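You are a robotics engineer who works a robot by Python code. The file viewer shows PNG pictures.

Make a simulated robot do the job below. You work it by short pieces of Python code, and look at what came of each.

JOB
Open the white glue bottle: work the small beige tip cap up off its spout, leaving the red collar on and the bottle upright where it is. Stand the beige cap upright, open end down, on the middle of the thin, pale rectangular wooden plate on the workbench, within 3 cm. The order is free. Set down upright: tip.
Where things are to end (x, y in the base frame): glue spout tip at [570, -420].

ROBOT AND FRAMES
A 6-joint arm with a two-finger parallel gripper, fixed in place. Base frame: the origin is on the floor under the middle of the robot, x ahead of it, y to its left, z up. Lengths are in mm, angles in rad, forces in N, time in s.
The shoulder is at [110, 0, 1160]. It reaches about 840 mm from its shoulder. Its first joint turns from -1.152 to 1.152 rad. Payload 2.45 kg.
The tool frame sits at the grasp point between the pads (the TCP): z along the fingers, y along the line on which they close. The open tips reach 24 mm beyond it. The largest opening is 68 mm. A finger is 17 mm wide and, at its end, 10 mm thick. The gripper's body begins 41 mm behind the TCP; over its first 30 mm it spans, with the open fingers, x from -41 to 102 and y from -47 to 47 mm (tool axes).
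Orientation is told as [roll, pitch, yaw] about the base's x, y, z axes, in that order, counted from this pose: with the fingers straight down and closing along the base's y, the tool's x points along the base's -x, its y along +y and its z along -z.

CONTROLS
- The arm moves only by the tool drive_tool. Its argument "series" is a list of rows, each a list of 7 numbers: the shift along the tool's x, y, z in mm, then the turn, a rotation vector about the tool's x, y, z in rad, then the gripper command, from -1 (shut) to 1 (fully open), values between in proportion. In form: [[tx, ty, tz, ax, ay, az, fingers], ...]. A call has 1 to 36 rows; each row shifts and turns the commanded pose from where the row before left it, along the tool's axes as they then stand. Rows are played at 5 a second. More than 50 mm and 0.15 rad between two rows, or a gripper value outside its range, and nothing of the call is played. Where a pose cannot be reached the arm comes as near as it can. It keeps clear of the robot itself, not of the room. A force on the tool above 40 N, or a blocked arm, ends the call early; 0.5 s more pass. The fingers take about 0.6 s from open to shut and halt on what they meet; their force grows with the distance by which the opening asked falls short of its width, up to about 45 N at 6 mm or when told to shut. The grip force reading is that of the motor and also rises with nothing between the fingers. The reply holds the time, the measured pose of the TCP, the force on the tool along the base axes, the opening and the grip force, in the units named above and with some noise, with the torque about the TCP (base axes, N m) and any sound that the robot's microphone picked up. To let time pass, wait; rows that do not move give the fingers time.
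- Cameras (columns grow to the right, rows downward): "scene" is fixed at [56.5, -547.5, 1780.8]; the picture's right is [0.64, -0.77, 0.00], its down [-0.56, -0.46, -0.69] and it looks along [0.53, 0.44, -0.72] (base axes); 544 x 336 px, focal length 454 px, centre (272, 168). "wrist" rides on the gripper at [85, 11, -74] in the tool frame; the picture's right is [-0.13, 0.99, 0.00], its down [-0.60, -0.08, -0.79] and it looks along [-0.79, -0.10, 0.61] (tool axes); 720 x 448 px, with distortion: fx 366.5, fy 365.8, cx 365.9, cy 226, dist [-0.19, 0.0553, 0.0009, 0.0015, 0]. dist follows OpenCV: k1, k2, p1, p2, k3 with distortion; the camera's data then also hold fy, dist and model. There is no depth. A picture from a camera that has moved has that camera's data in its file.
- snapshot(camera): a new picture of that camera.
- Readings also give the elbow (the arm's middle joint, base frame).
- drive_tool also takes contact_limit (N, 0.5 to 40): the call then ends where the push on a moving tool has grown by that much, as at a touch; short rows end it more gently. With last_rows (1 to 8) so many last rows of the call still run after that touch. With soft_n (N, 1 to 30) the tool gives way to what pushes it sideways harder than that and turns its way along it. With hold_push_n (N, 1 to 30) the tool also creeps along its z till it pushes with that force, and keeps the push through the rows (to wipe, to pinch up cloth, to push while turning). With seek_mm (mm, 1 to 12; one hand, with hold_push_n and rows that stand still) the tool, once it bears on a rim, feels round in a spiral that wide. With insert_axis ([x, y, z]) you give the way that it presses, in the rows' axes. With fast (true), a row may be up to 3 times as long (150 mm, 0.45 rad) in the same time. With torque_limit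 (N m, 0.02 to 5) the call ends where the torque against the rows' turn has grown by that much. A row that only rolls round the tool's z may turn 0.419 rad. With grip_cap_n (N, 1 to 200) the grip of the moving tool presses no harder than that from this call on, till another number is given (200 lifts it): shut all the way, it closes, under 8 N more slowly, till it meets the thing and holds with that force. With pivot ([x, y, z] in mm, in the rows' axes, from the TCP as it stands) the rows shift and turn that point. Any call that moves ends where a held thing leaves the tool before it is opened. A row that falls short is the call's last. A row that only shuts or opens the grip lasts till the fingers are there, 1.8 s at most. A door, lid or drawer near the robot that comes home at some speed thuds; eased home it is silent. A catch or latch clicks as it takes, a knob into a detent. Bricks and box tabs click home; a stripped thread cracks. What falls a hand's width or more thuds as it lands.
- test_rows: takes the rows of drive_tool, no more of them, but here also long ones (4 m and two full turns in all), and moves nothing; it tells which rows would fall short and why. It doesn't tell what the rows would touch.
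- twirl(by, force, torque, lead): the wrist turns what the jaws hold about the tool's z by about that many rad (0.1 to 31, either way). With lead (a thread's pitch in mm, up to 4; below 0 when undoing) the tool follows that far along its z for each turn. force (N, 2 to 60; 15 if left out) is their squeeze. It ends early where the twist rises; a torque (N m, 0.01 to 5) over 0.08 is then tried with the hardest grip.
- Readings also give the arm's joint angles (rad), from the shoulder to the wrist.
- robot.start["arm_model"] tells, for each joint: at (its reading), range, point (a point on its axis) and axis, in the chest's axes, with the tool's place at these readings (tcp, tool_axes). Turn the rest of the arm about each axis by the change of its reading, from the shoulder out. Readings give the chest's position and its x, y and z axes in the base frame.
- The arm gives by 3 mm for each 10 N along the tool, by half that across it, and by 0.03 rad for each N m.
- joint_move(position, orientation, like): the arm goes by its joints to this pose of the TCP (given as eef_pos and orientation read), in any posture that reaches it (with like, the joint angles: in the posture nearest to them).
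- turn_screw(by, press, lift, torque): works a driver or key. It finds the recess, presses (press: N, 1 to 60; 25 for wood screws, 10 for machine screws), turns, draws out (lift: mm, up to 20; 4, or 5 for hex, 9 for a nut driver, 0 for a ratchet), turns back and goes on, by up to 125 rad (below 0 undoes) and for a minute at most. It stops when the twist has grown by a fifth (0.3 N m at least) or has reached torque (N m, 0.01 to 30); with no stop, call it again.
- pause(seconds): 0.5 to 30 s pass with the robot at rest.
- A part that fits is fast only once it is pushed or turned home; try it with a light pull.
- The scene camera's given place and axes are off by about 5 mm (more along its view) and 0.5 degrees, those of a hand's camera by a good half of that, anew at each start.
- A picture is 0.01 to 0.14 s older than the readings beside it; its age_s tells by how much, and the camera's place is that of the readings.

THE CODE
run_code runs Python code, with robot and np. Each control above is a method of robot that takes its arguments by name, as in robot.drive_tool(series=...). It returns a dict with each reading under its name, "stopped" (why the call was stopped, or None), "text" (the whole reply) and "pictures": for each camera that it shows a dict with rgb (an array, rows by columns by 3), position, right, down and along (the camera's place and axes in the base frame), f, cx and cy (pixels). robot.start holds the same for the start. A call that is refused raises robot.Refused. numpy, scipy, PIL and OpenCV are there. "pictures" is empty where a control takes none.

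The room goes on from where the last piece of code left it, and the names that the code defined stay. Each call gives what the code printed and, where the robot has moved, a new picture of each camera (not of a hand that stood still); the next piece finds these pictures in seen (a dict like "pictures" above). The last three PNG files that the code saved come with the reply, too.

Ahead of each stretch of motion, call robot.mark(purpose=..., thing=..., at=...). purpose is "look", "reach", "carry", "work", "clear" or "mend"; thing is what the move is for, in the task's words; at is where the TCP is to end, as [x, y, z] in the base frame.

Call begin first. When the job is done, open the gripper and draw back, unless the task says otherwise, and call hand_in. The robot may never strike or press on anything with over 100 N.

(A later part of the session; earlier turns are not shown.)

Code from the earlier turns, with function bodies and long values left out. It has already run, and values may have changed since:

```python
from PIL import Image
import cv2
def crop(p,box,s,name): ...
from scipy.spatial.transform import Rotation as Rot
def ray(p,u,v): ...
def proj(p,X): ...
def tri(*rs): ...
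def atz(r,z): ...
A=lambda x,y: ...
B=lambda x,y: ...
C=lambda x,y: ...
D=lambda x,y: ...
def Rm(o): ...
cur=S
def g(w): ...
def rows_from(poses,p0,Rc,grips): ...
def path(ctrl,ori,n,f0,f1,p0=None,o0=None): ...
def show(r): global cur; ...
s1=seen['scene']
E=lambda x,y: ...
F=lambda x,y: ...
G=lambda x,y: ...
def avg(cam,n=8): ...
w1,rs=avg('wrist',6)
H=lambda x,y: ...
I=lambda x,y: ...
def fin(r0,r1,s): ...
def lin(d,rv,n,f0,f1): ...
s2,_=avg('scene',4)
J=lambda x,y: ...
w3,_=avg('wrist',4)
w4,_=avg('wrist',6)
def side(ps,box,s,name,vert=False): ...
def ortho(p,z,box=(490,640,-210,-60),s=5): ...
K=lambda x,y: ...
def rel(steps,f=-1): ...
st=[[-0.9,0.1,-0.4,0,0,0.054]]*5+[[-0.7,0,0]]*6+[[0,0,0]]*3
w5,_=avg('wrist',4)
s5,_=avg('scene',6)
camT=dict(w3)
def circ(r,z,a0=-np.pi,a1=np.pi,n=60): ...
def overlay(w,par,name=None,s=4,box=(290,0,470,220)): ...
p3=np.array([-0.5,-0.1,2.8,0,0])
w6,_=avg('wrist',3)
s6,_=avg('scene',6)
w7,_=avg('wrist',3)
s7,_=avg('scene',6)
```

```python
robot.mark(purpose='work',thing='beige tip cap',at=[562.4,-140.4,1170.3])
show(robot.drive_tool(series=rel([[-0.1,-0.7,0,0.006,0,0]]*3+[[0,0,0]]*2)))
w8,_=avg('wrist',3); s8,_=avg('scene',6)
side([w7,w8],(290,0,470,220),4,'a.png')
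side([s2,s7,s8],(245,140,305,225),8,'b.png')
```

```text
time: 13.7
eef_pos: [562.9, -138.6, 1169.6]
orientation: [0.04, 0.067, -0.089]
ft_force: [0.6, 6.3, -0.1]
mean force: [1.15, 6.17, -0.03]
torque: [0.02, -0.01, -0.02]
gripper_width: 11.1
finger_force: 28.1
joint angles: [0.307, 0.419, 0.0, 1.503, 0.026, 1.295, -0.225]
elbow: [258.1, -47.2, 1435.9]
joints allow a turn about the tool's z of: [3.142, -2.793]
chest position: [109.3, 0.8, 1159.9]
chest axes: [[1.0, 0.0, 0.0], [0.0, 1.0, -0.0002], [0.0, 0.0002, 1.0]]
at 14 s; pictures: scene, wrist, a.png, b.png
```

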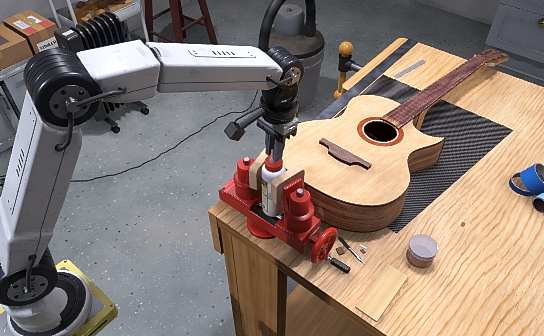

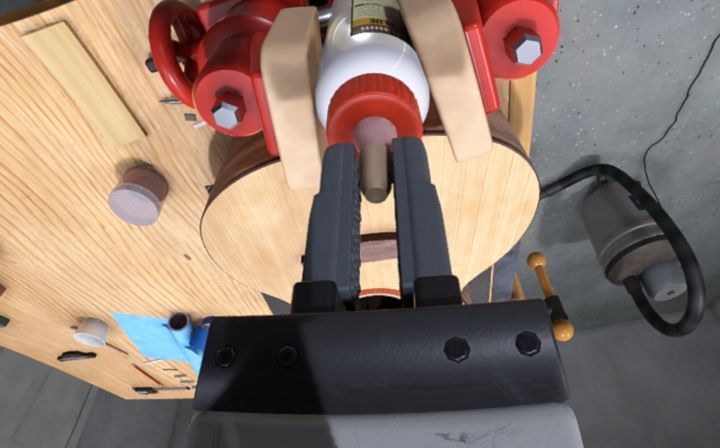

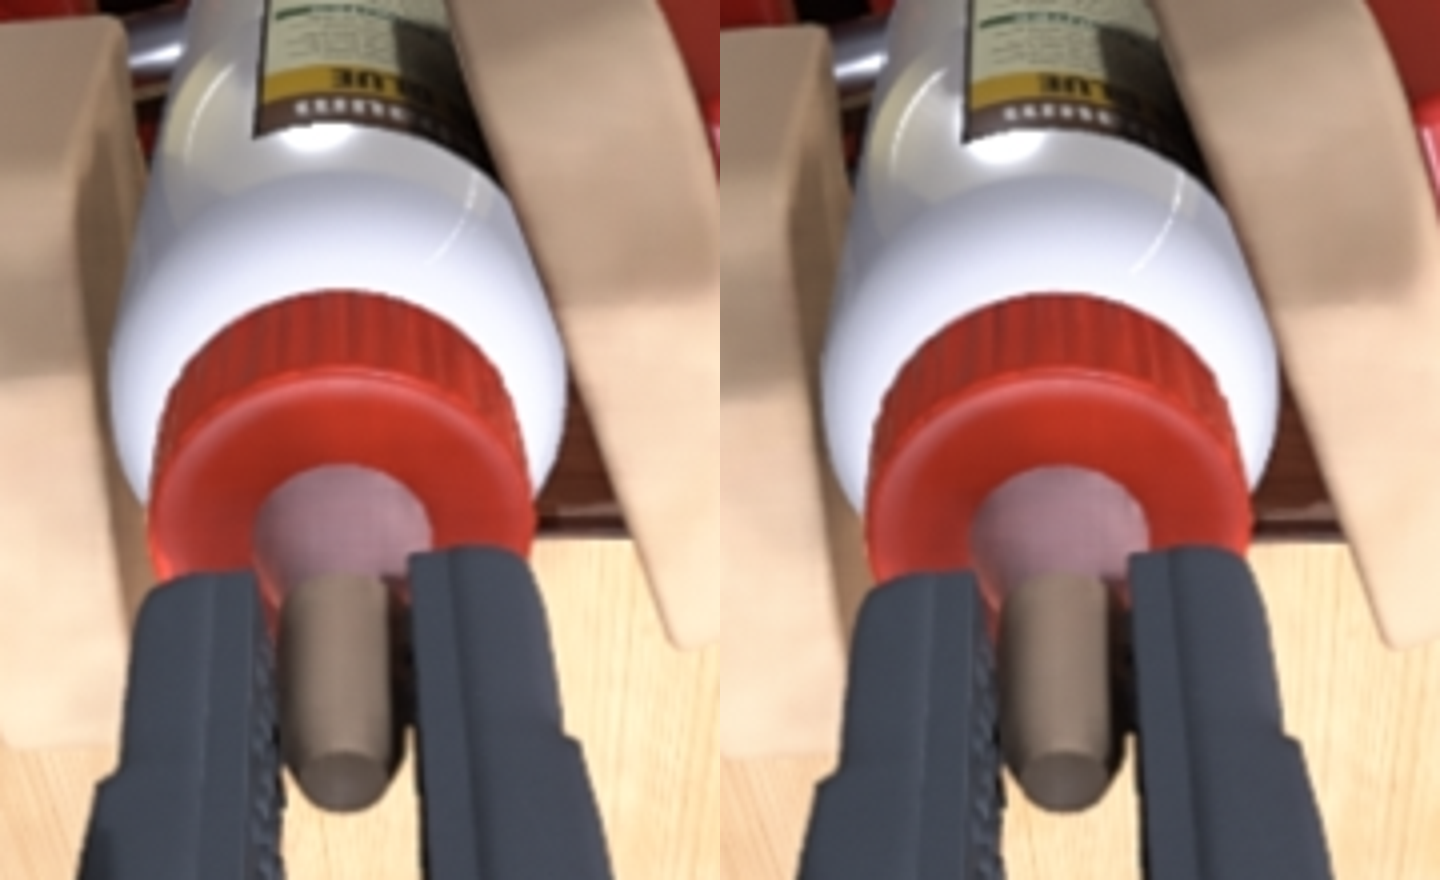

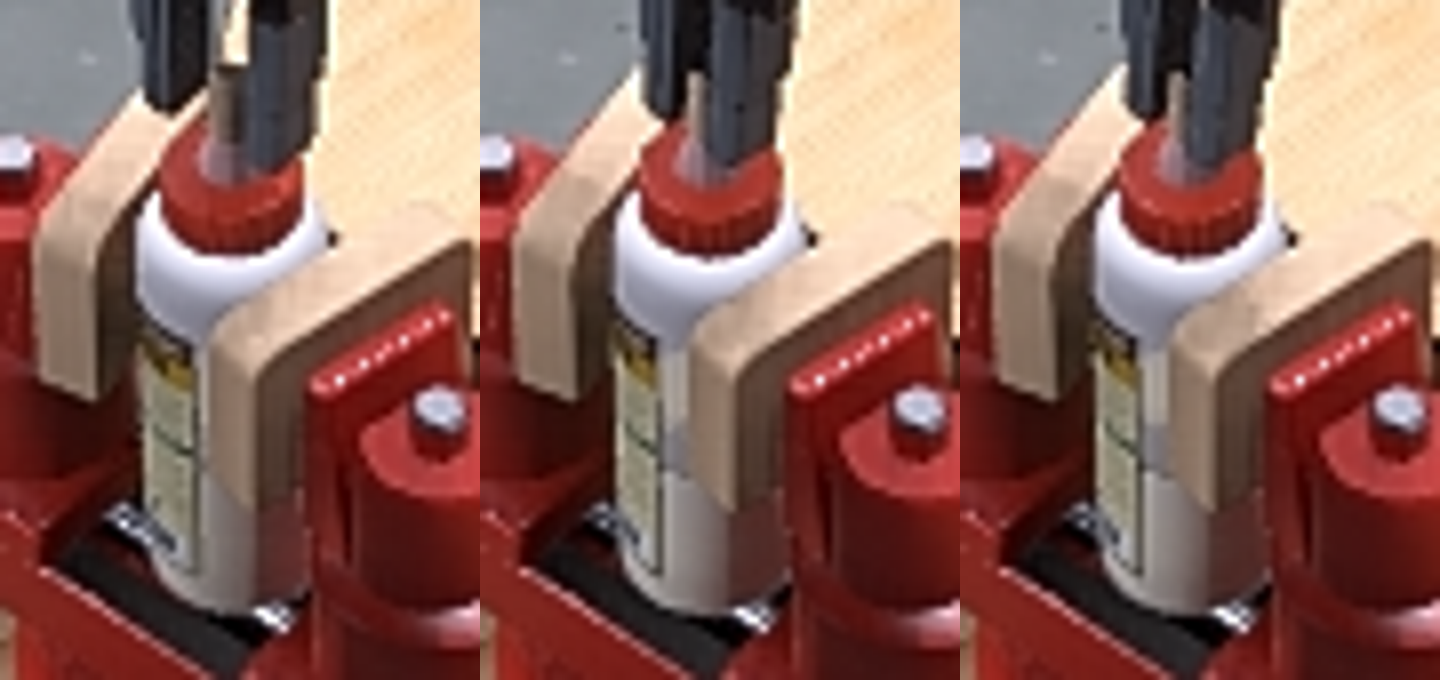

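```python
robot.mark(purpose='work',thing='beige tip cap',at=[562.4,-139.5,1174])
show(robot.drive_tool(series=rel([[0,-0.1,1.0,0,0,0.022]]*4)))
w9,_=avg('wrist',3); s9,_=avg('scene',6)
side([w8,w9],(290,0,470,220),4,'a.png')
side([s2,s8,s9],(245,140,305,225),8,'b.png')
```

```text
time: 14.8
eef_pos: [562.3, -141.1, 1173.8]
orientation: [0.041, 0.064, -0.007]
ft_force: [-0.3, 2.5, -0.6]
torque: [0.07, -0.02, 0.02]
gripper_width: 11.1
finger_force: 28.8
joint angles: [0.309, 0.414, 0.0, 1.497, 0.021, 1.302, -0.305]
elbow: [256.8, -47.6, 1439.0]
joints allow a turn about the tool's z of: [3.316, -2.618]
chest position: [109.3, 0.7, 1159.9]
chest axes: [[1.0, 0.0, 0.0], [0.0, 1.0, -0.0001], [0.0, 0.0001, 1.0]]
heard: pop
at 15 s; pictures: scene, wrist, a.png, b.png
```

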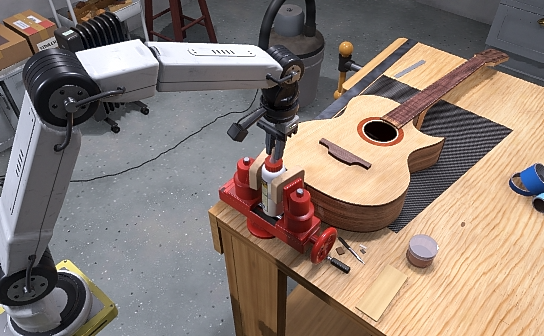

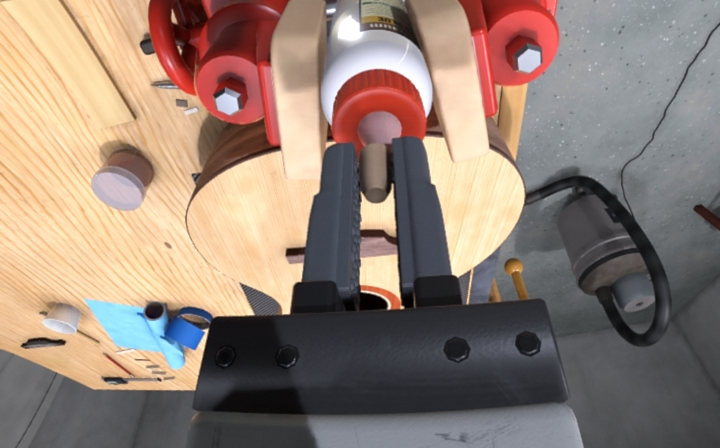

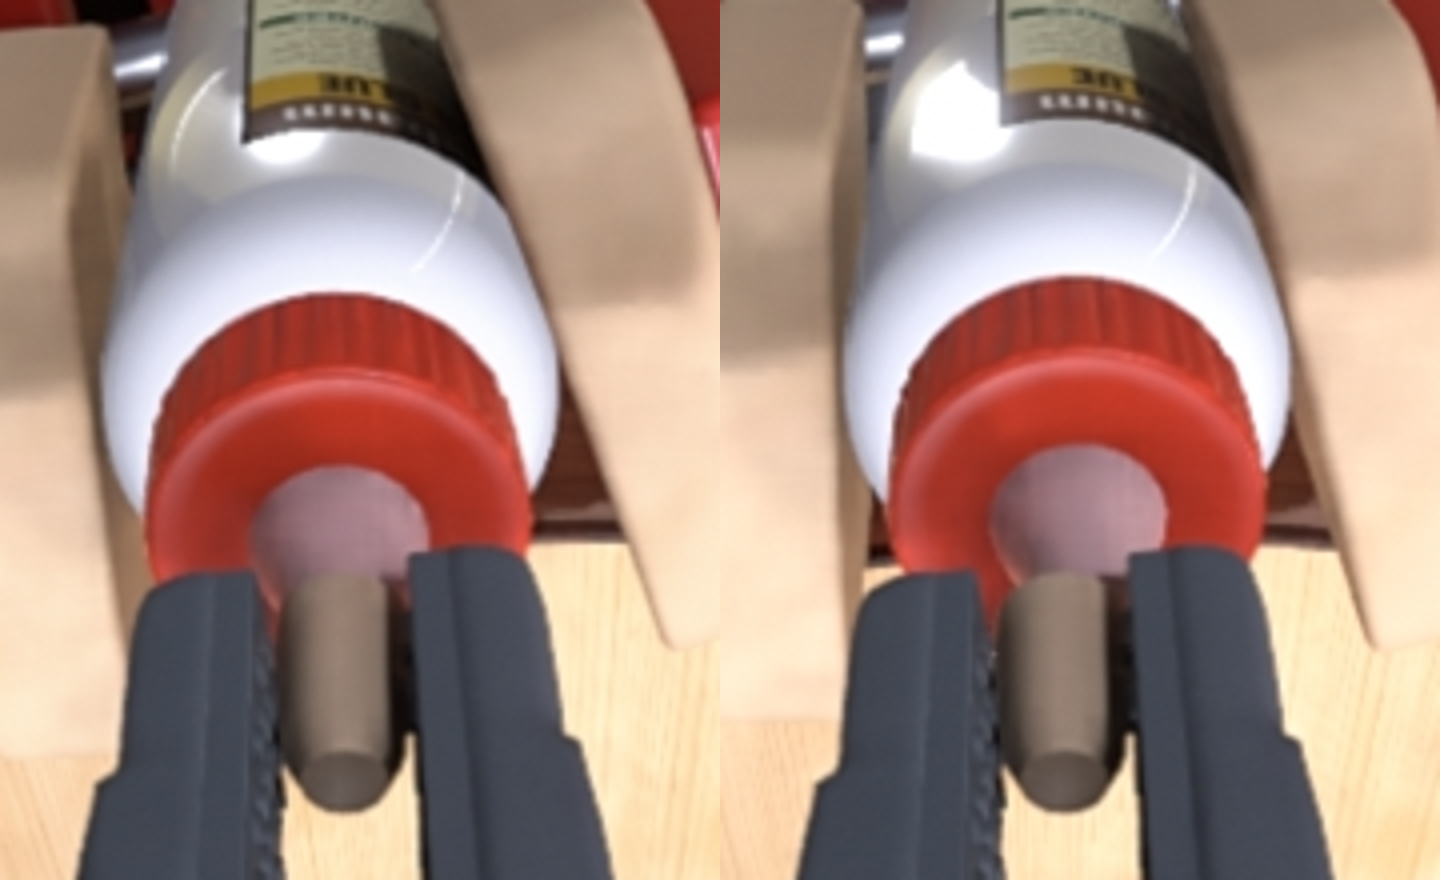

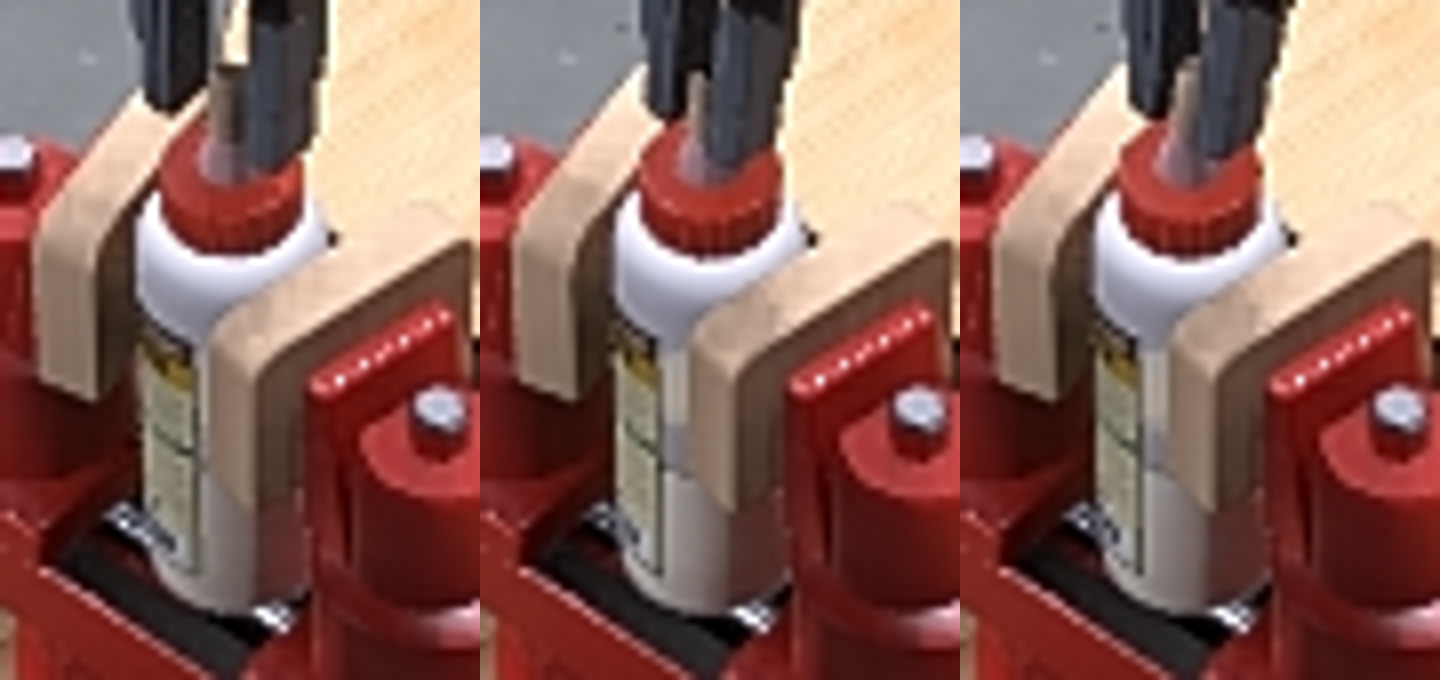

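```python
robot.mark(purpose='work',thing='beige tip cap',at=[562.5,-137,1206])
show(robot.drive_tool(series=rel([[0,1.6,1,-0.014,0,0],[0,1.3,3,-0.014,0,0],[0,0.6,6,-0.012,0,0],[0,0,9],[0,0,9],[0,0,4]])))
w10,_=avg('wrist',4); s10,_=avg('scene',6)
side([w3,w10],(320,50,435,220),6,'a.png')
side([s1,s10],(245,125,305,225),10,'b.png')
```

```text
time: 16.3
eef_pos: [562.7, -138.8, 1206.5]
orientation: [-0.004, 0.066, -0.006]
ft_force: [0.5, 0.5, 0.0]
torque: [0.04, -0.01, -0.01]
gripper_width: 11.1
finger_force: 28.9
joint angles: [0.288, 0.382, 0.0, 1.447, -0.023, 1.375, -0.278]
elbow: [250.7, -41.6, 1442.1]
joints allow a turn about the tool's z of: [3.142, -2.618]
chest position: [109.3, 0.6, 1159.9]
chest axes: [[1.0, 0.0, 0.0], [0.0, 1.0, 0.0], [0.0, 0.0, 1.0]]
at 16 s; pictures: scene, wrist, a.png, b.png
```

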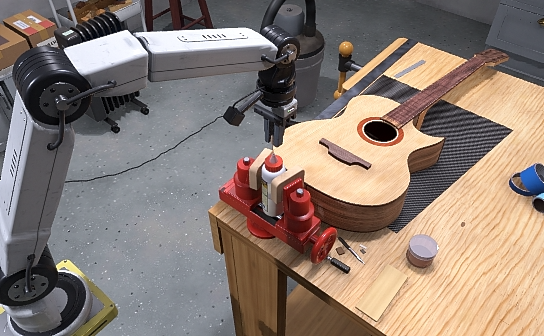

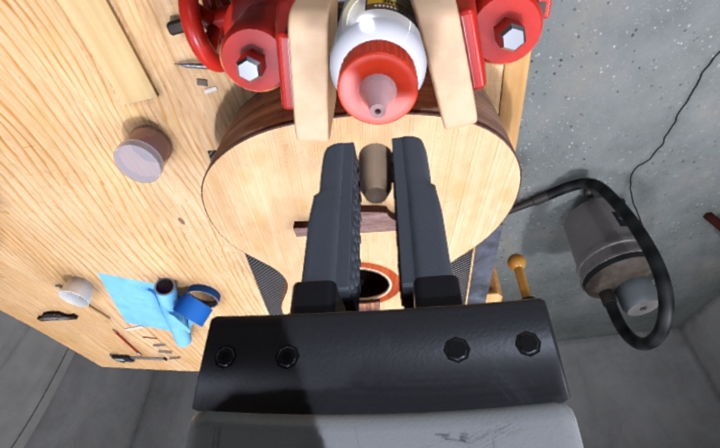

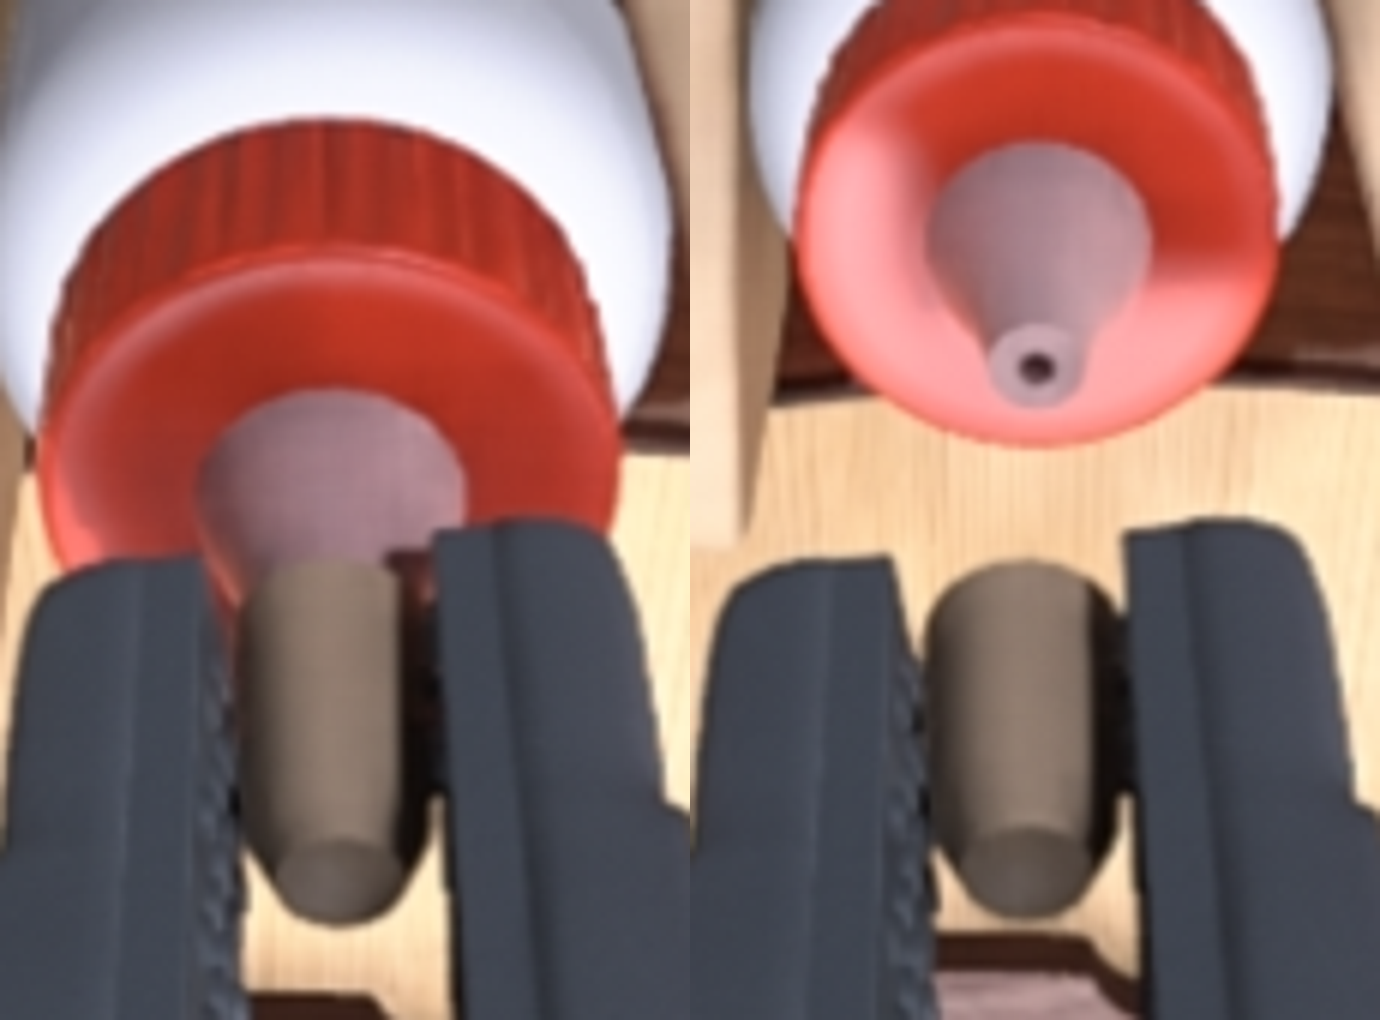

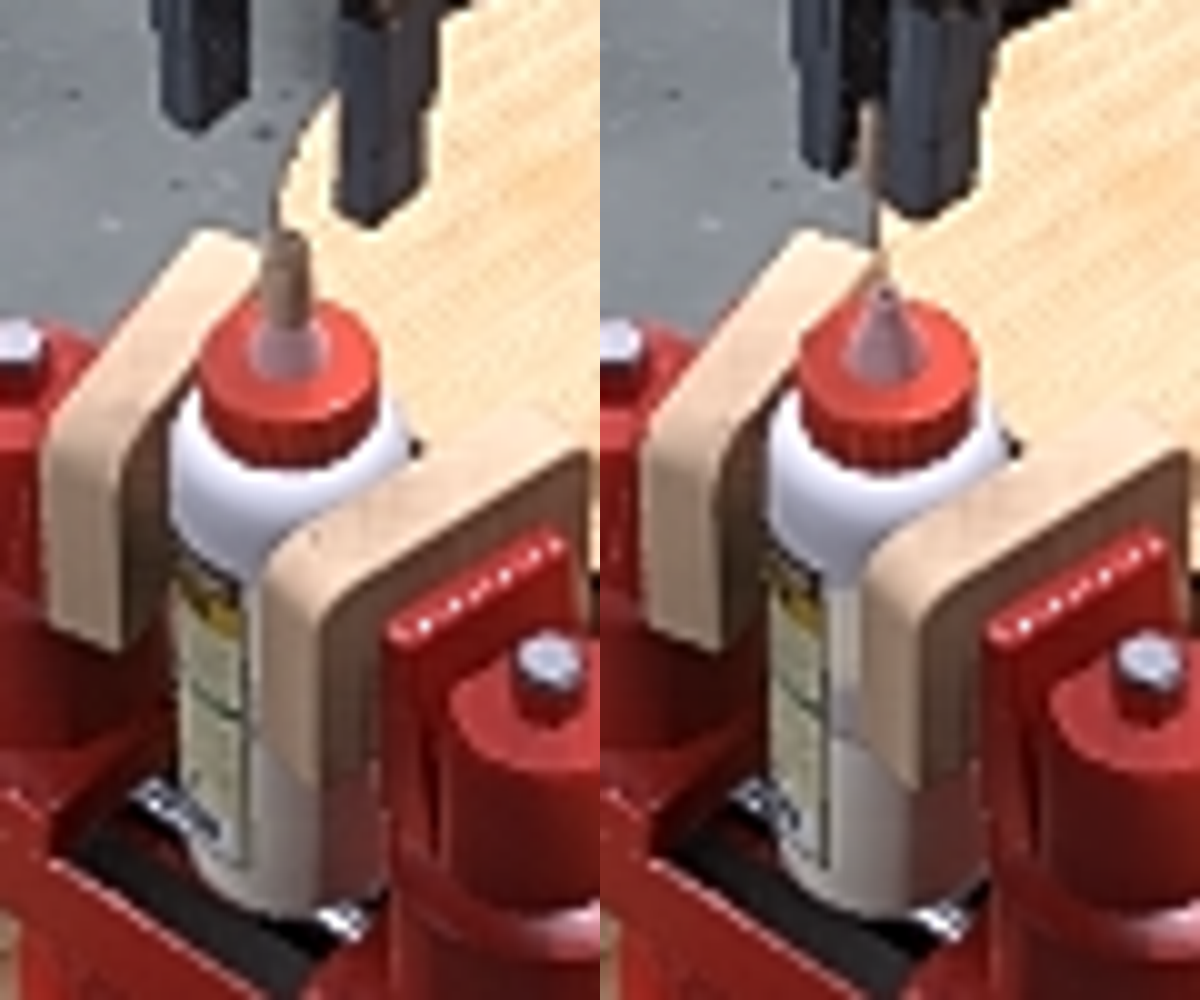

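```python
cs=[tri(D(320,221),ray(w4,114,69),ray(w7,72,15),ray(w8,64,20)),tri(D(160,254),ray(w4,90,92),ray(w7,30,31),ray(w8,23,36)),tri(D(632,635),ray(w4,202,151),ray(w7,151,131),ray(w8,145,135))]
print(cs,(cs[1][0]+cs[2][0])/2)
robot.mark(purpose='carry',thing='beige tip cap',at=[572,-423,957])
rows=path([[572,-423,1206],[572,-423,957]],[0,0.05,0],17,-1,-1)
print(np.linalg.norm(np.array(rows)[:,:3],axis=1).round(), robot.test_rows(series=rows)['text'])
show(robot.drive_tool(series=rows))
w11,_=avg('wrist',4); s11,_=avg('scene',6)
side([w10,w11],(320,100,435,220),6,'a.png')
crop(s11,(320,220,440,336),8,'b.png')
```

```text
[(array([ 506.6, -386.8,  931.9]), [0.7, 2.8, 0.9, 1.3]), (array([ 507.4, -437.9,  928.6]), [0.7, 2.8, 0.6, 2.0]), (array([ 632.8, -388.2,  932.4]), [0.7, 1.8, 0.3, 1.1])] [ 570.1  -413.05  930.5 ]
[ 6. 16. 24. 29. 33. 34. 35. 34. 33. 33. 32. 31. 29. 26. 21. 14.  5.] every row is in reach
time: 20.0
eef_pos: [571.9, -423.6, 955.6]
orientation: [-0.005, 0.052, 0.004]
ft_force: [0.3, -0.2, 0.4]
torque: [-0.01, 0.01, -0.04]
gripper_width: 11.1
finger_force: 28.9
joint angles: [0.731, 1.211, 0.0, 0.775, -0.042, 1.19, -0.717]
elbow: [338.3, -203.8, 1244.2]
joints allow a turn about the tool's z of: [3.665, -2.269]
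chest position: [109.3, 0.6, 1159.9]
chest axes: [[1.0, 0.0, 0.0], [0.0, 1.0, 0.0], [0.0, 0.0, 1.0]]
at 20 s; pictures: scene, wrist, a.png, b.png
```

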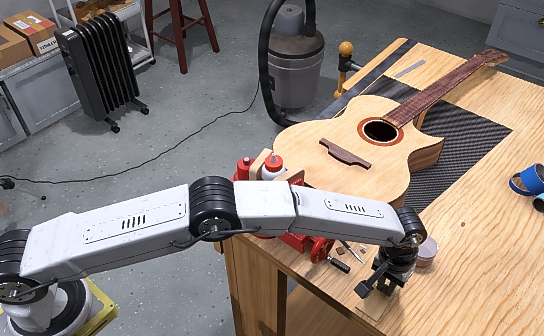

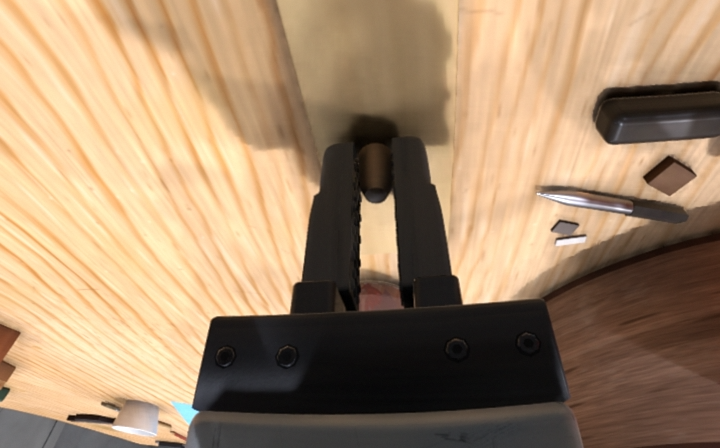

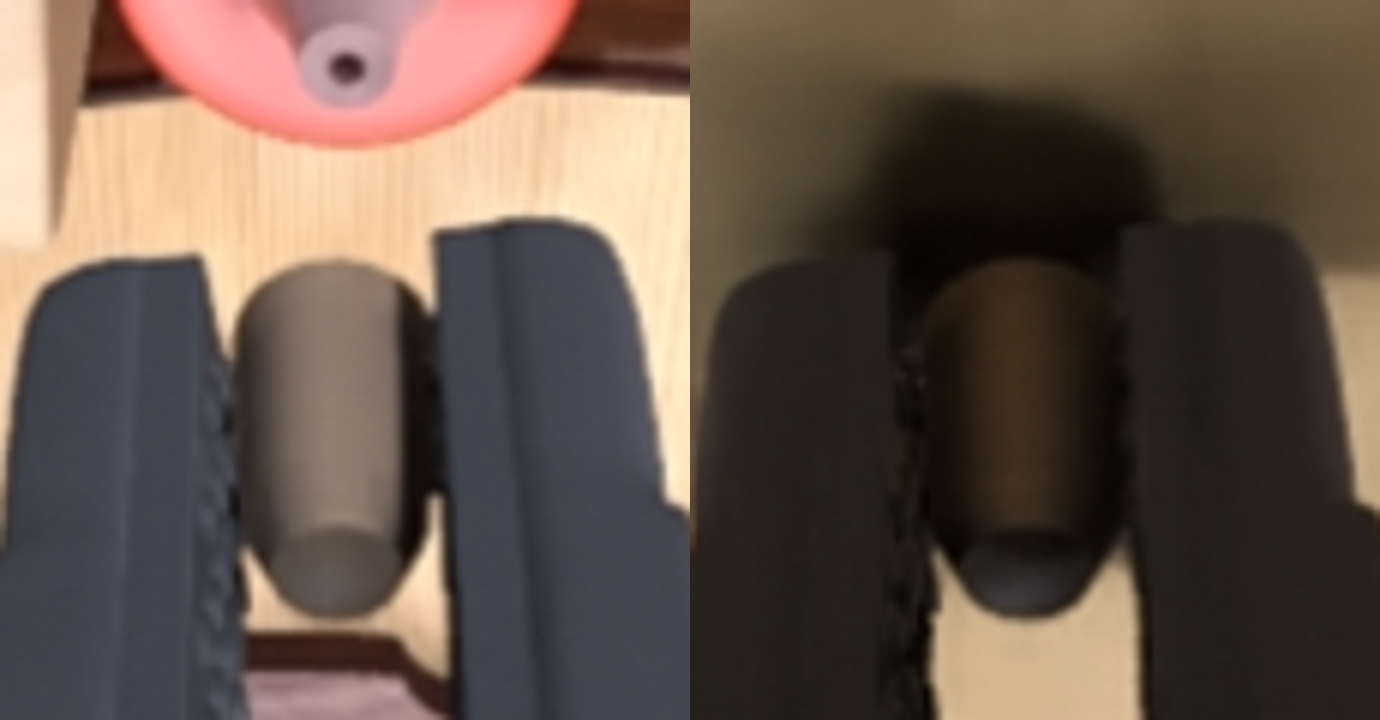

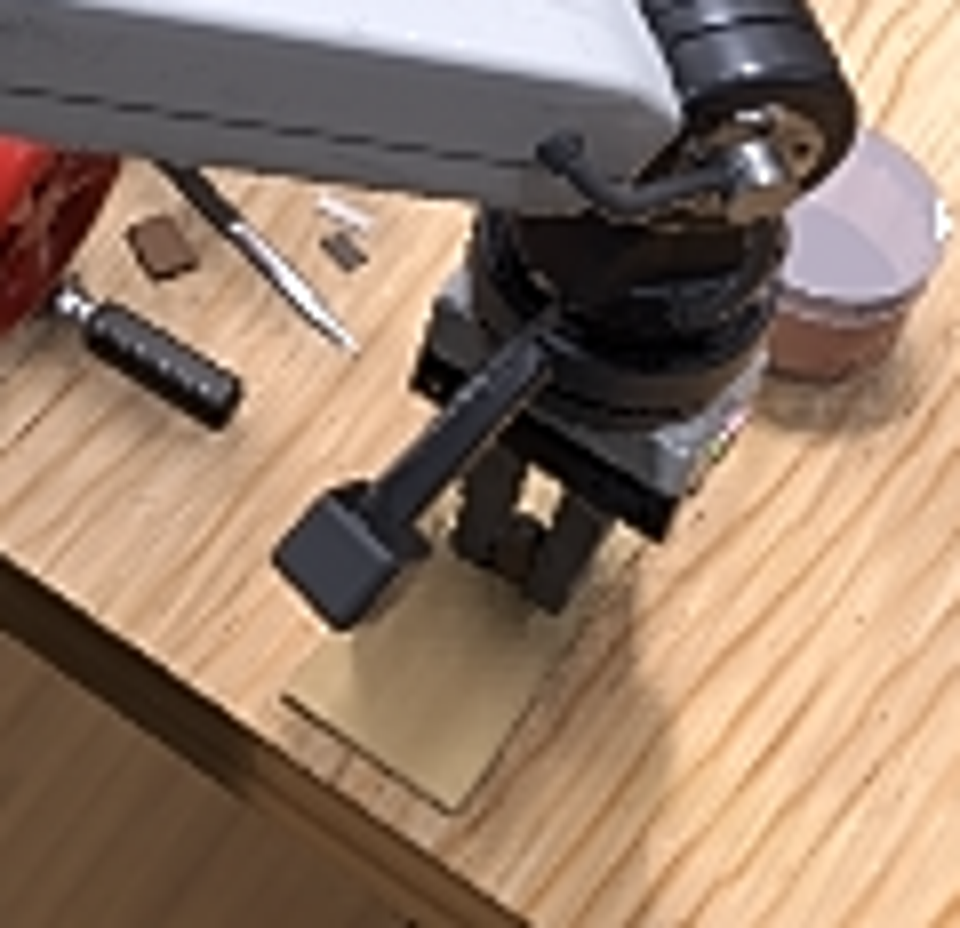

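```python
print('knife tip',tri(ray(w11,536,192),ray(w10,173,64),ray(w1,164,43)),tri(ray(w11,536,192),C(313,308)))
print('chip',tri(ray(w11,565,227),ray(w10,202,82),ray(w1,194,61)),tri(ray(w11,565,227),C(301,219)))
for z in (915,920,925,930):
    print(z,'edge +y',atz(ray(w11,457,40),z),atz(ray(w11,452,170),z),'far views',atz(ray(w7,151,131),z),atz(D(632,635),z),'edge -y',atz(ray(w11,277,0),z),atz(ray(w11,310,130),z),atz(D(160,254),z))
print(w11['position'])
```

```text
knife tip (array([ 604.3, -354.9,  924.6]), [1.5, 0.1, 1.4]) (array([ 578.7, -367.3,  947.9]), [0.5, 0.5])
chip (array([ 632.2, -332.8,  922.3]), [1.1, 0.2, 1.2]) (array([ 608.6, -345.8,  940.1]), [0.6, 0.6])
915 edge +y [ 538.7 -389.9  915. ] [ 595.2 -389.8  915. ] far views [ 641.3 -402.8  915. ] [ 642.1 -405.3  915. ] edge -y [ 519.  -444.5  915. ] [ 568.3 -445.2  915. ] [ 510.8 -452.7  915. ]
920 edge +y [ 536.6 -390.9  920. ] [ 590.8 -390.7  920. ] far views [ 638.9 -398.5  920. ] [ 639.3 -400.2  920. ] edge -y [ 517.8 -443.1  920. ] [ 565.  -443.8  920. ] [ 509.3 -447.1  920. ]
925 edge +y [ 534.6 -391.8  925. ] [ 586.3 -391.6  925. ] far views [ 636.5 -394.3  925. ] [ 636.4 -395.   925. ] edge -y [ 516.6 -441.8  925. ] [ 561.7 -442.4  925. ] [ 507.8 -441.4  925. ]
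930 edge +y [ 532.5 -392.7  930. ] [ 581.9 -392.6  930. ] far views [ 634.2 -390.1  930. ] [ 633.5 -389.9  930. ] edge -y [ 515.3 -440.4  930. ] [ 558.4 -441.   930. ] [ 506.2 -435.8  930. ]
[ 490.  -411.9 1033.4]
at 20 s; pictures: none, as the robot has not moved
```

```python
robot.mark(purpose='carry',thing='beige tip cap',at=[571.5,-421,949])
show(robot.drive_tool(series=rel([[0,1.2,-1.2]]*2+[[0,0,-0.7]]*14),contact_limit=2.0))
w12,_=avg('wrist',4); s12,_=avg('scene',6)
side([w11,w12],(320,100,435,220),6,'a.png')
```

```text
time: 22.7
eef_pos: [571.0, -420.7, 950.0]
orientation: [-0.005, 0.052, 0.004]
ft_force: [-0.8, 0.4, 0.4]
torque: [0.0, 0.0, 0.01]
gripper_width: 11.1
finger_force: 29.0
joint angles: [0.726, 1.21, 0.0, 0.794, -0.042, 1.175, -0.712]
elbow: [340.1, -203.5, 1244.0]
joints allow a turn about the tool's z of: [3.665, -2.269]
chest position: [109.3, 0.6, 1159.9]
chest axes: [[1.0, 0.0, 0.0], [0.0, 1.0, 0.0], [0.0, 0.0, 1.0]]
stopped in row 11: the force on the tool changed by as much as was asked; the commanded pose now lies on the row's line, as far along as the tool got
at 23 s; pictures: scene, wrist, a.png
```

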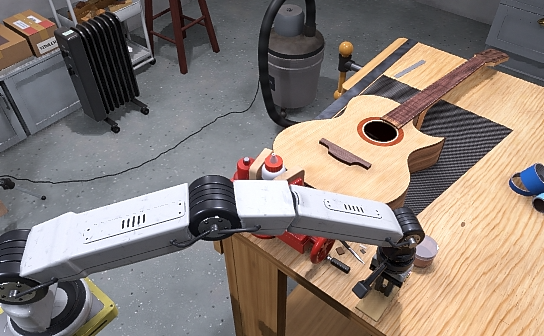

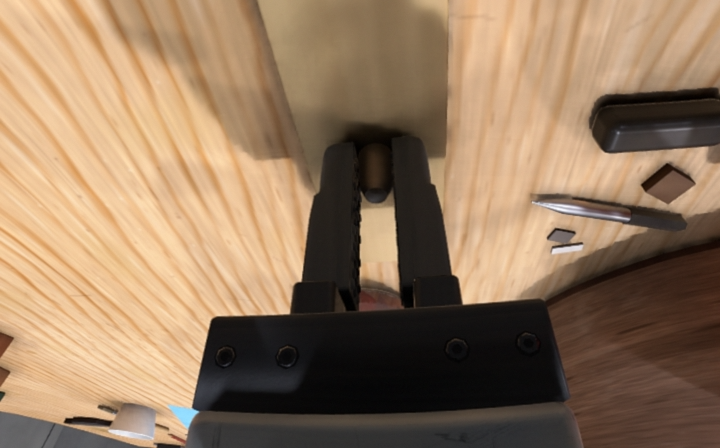

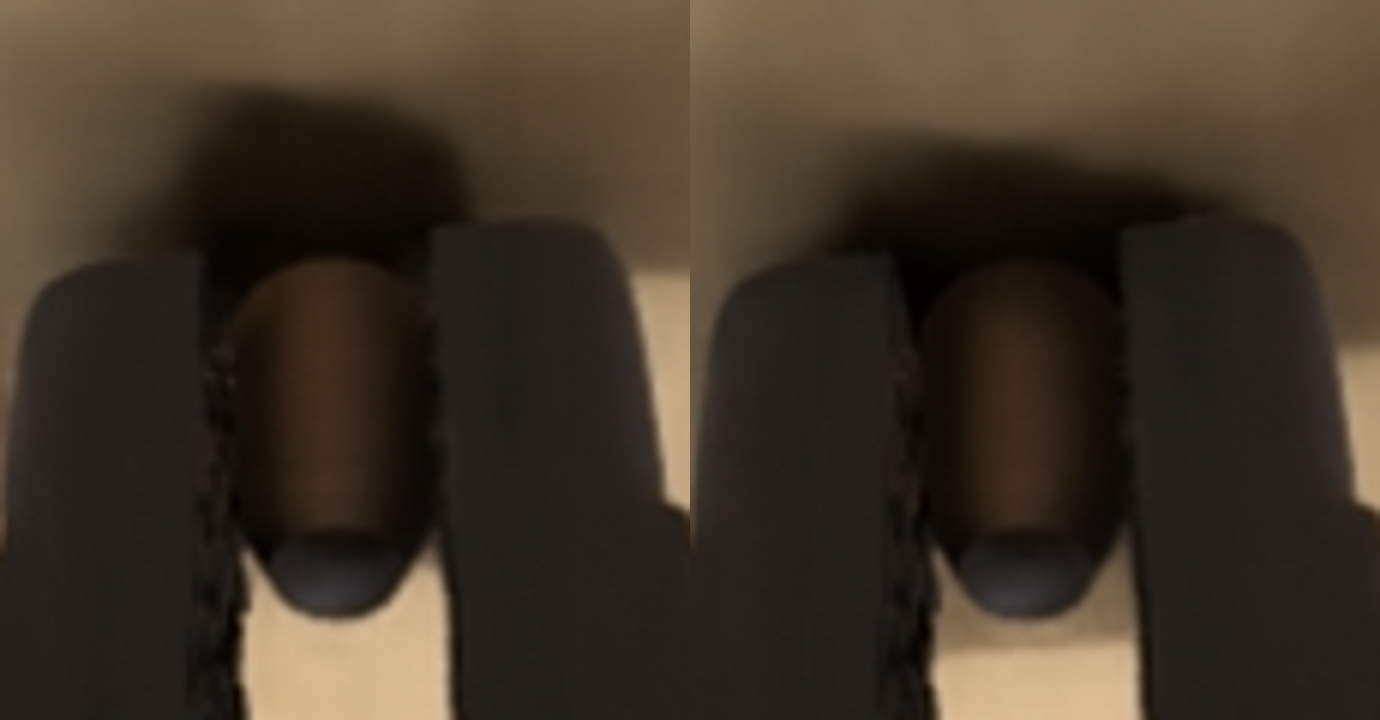

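```python
robot.mark(purpose='clear',thing='beige tip cap',at=[571,-421,1040])
rows=[[0,0,0,0,0,0,g(30)]]*2+rel([[0,0,d] for d in (4,11,18,22,19,12,4)],f=g(30))
for r,w in zip(rows[2:],(34,40,47,54,61,68,68)): r[6]=g(w)
show(robot.drive_tool(series=rows))
w13,_=avg('wrist',4); s13,_=avg('scene',8)
crop(w13,(270,0,470,200),5,'a.png')
crop(s13,(320,220,440,336),8,'b.png')
side([s1,s13],(245,125,305,225),10,'c.png')
```

```text
time: 25.2
eef_pos: [571.1, -419.9, 1041.6]
orientation: [-0.006, 0.047, 0.004]
ft_force: [1.3, 0.2, 0.2]
torque: [-0.01, 0.01, 0.0]
gripper_width: 68.0
finger_force: 0.1
joint angles: [0.728, 1.072, 0.0, 0.784, -0.035, 1.319, -0.723]
elbow: [331.4, -193.8, 1287.8]
joints allow a turn about the tool's z of: [3.665, -2.269]
chest position: [109.3, 0.6, 1159.9]
chest axes: [[1.0, 0.0, 0.0], [0.0, 1.0, 0.0], [0.0, 0.0, 1.0]]
at 25 s; pictures: scene, wrist, a.png, b.png, c.png
```

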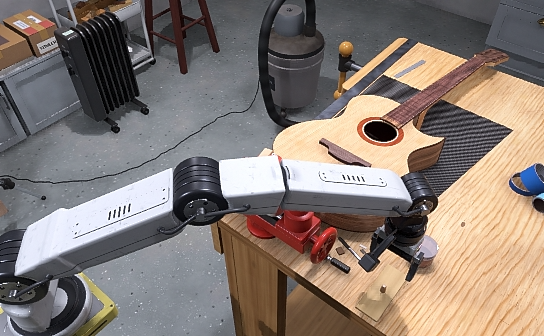

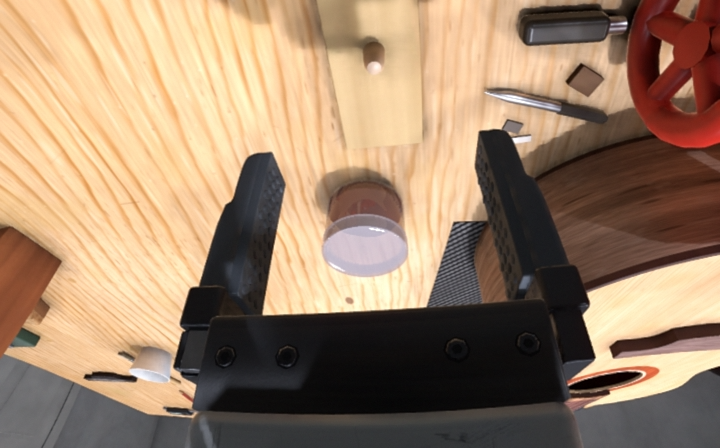

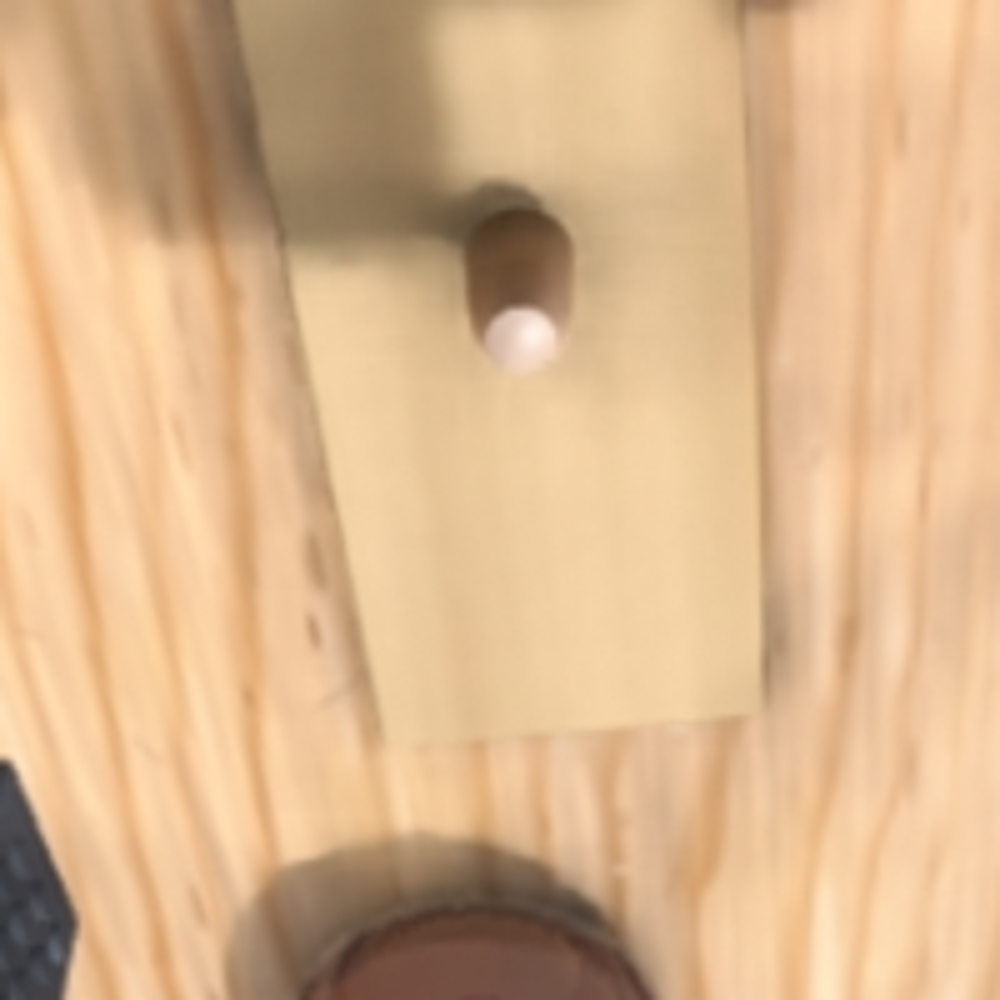

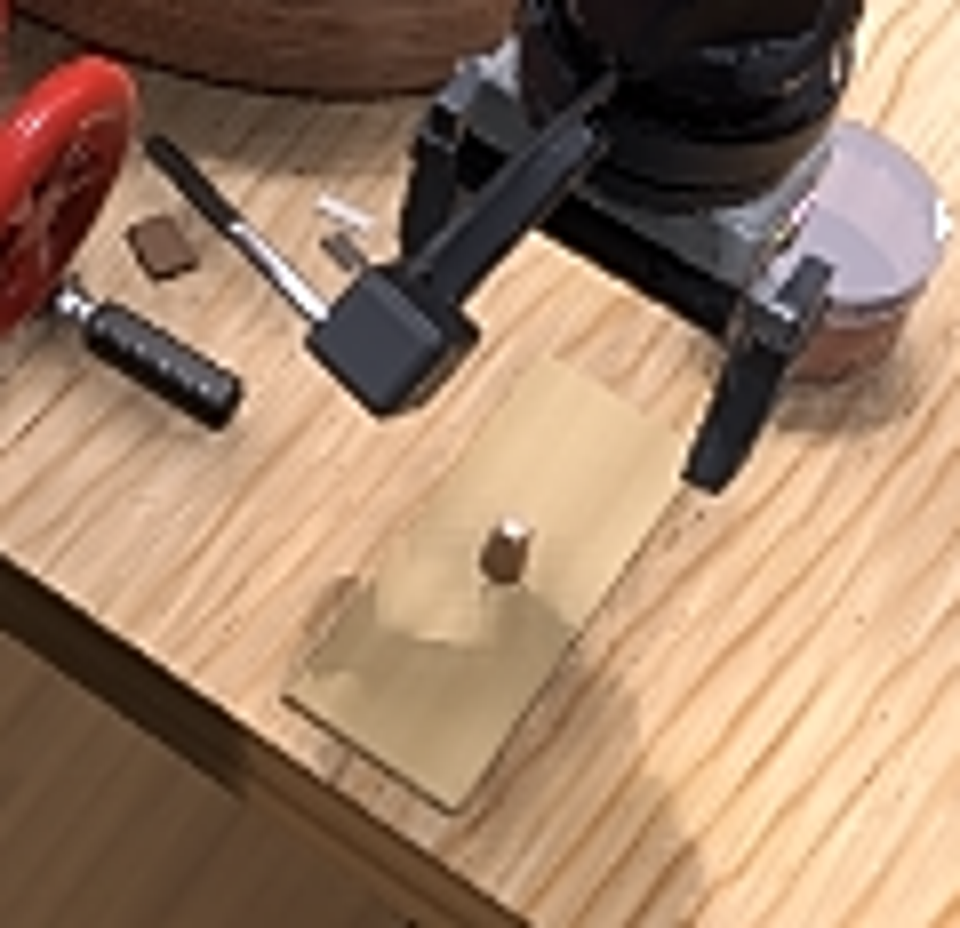

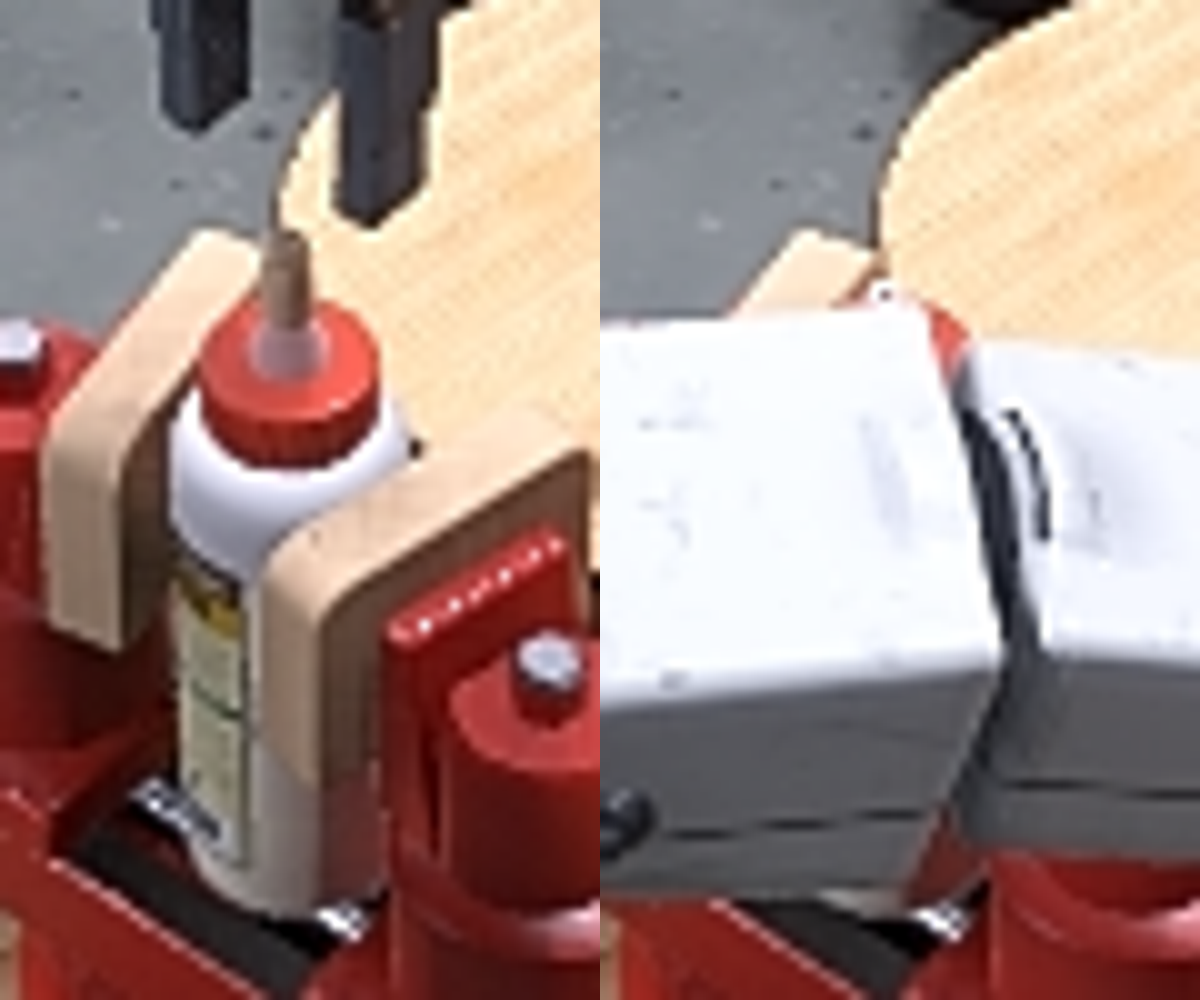

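```python
M=lambda x,y:ray(w13,270+x/5-.5,y/5-.5); N=lambda x,y:ray(s13,320+x/8-.5,220+y/8-.5)
print('base',atz(M(519,260),925.5),'top',atz(M(521,341),945.5))
print('scene base',atz(N(503,564),923),'top',atz(N(514,527),943),'plate middle',np.mean([atz(C(*p),923) for p in ((247,607),(397,706),(614,396),(480,308))],0))
```

```text
base [ 572.  -416.   925.5] top [ 572.  -416.   945.5]
scene base [ 564.2 -424.9  923. ] top [ 563.3 -424.7  943. ] plate middle [ 562.45  -425.175  923.   ]
at 25 s; pictures: none, as the robot has not moved
```

Request:
hand_in()

```text
Handed in.
```

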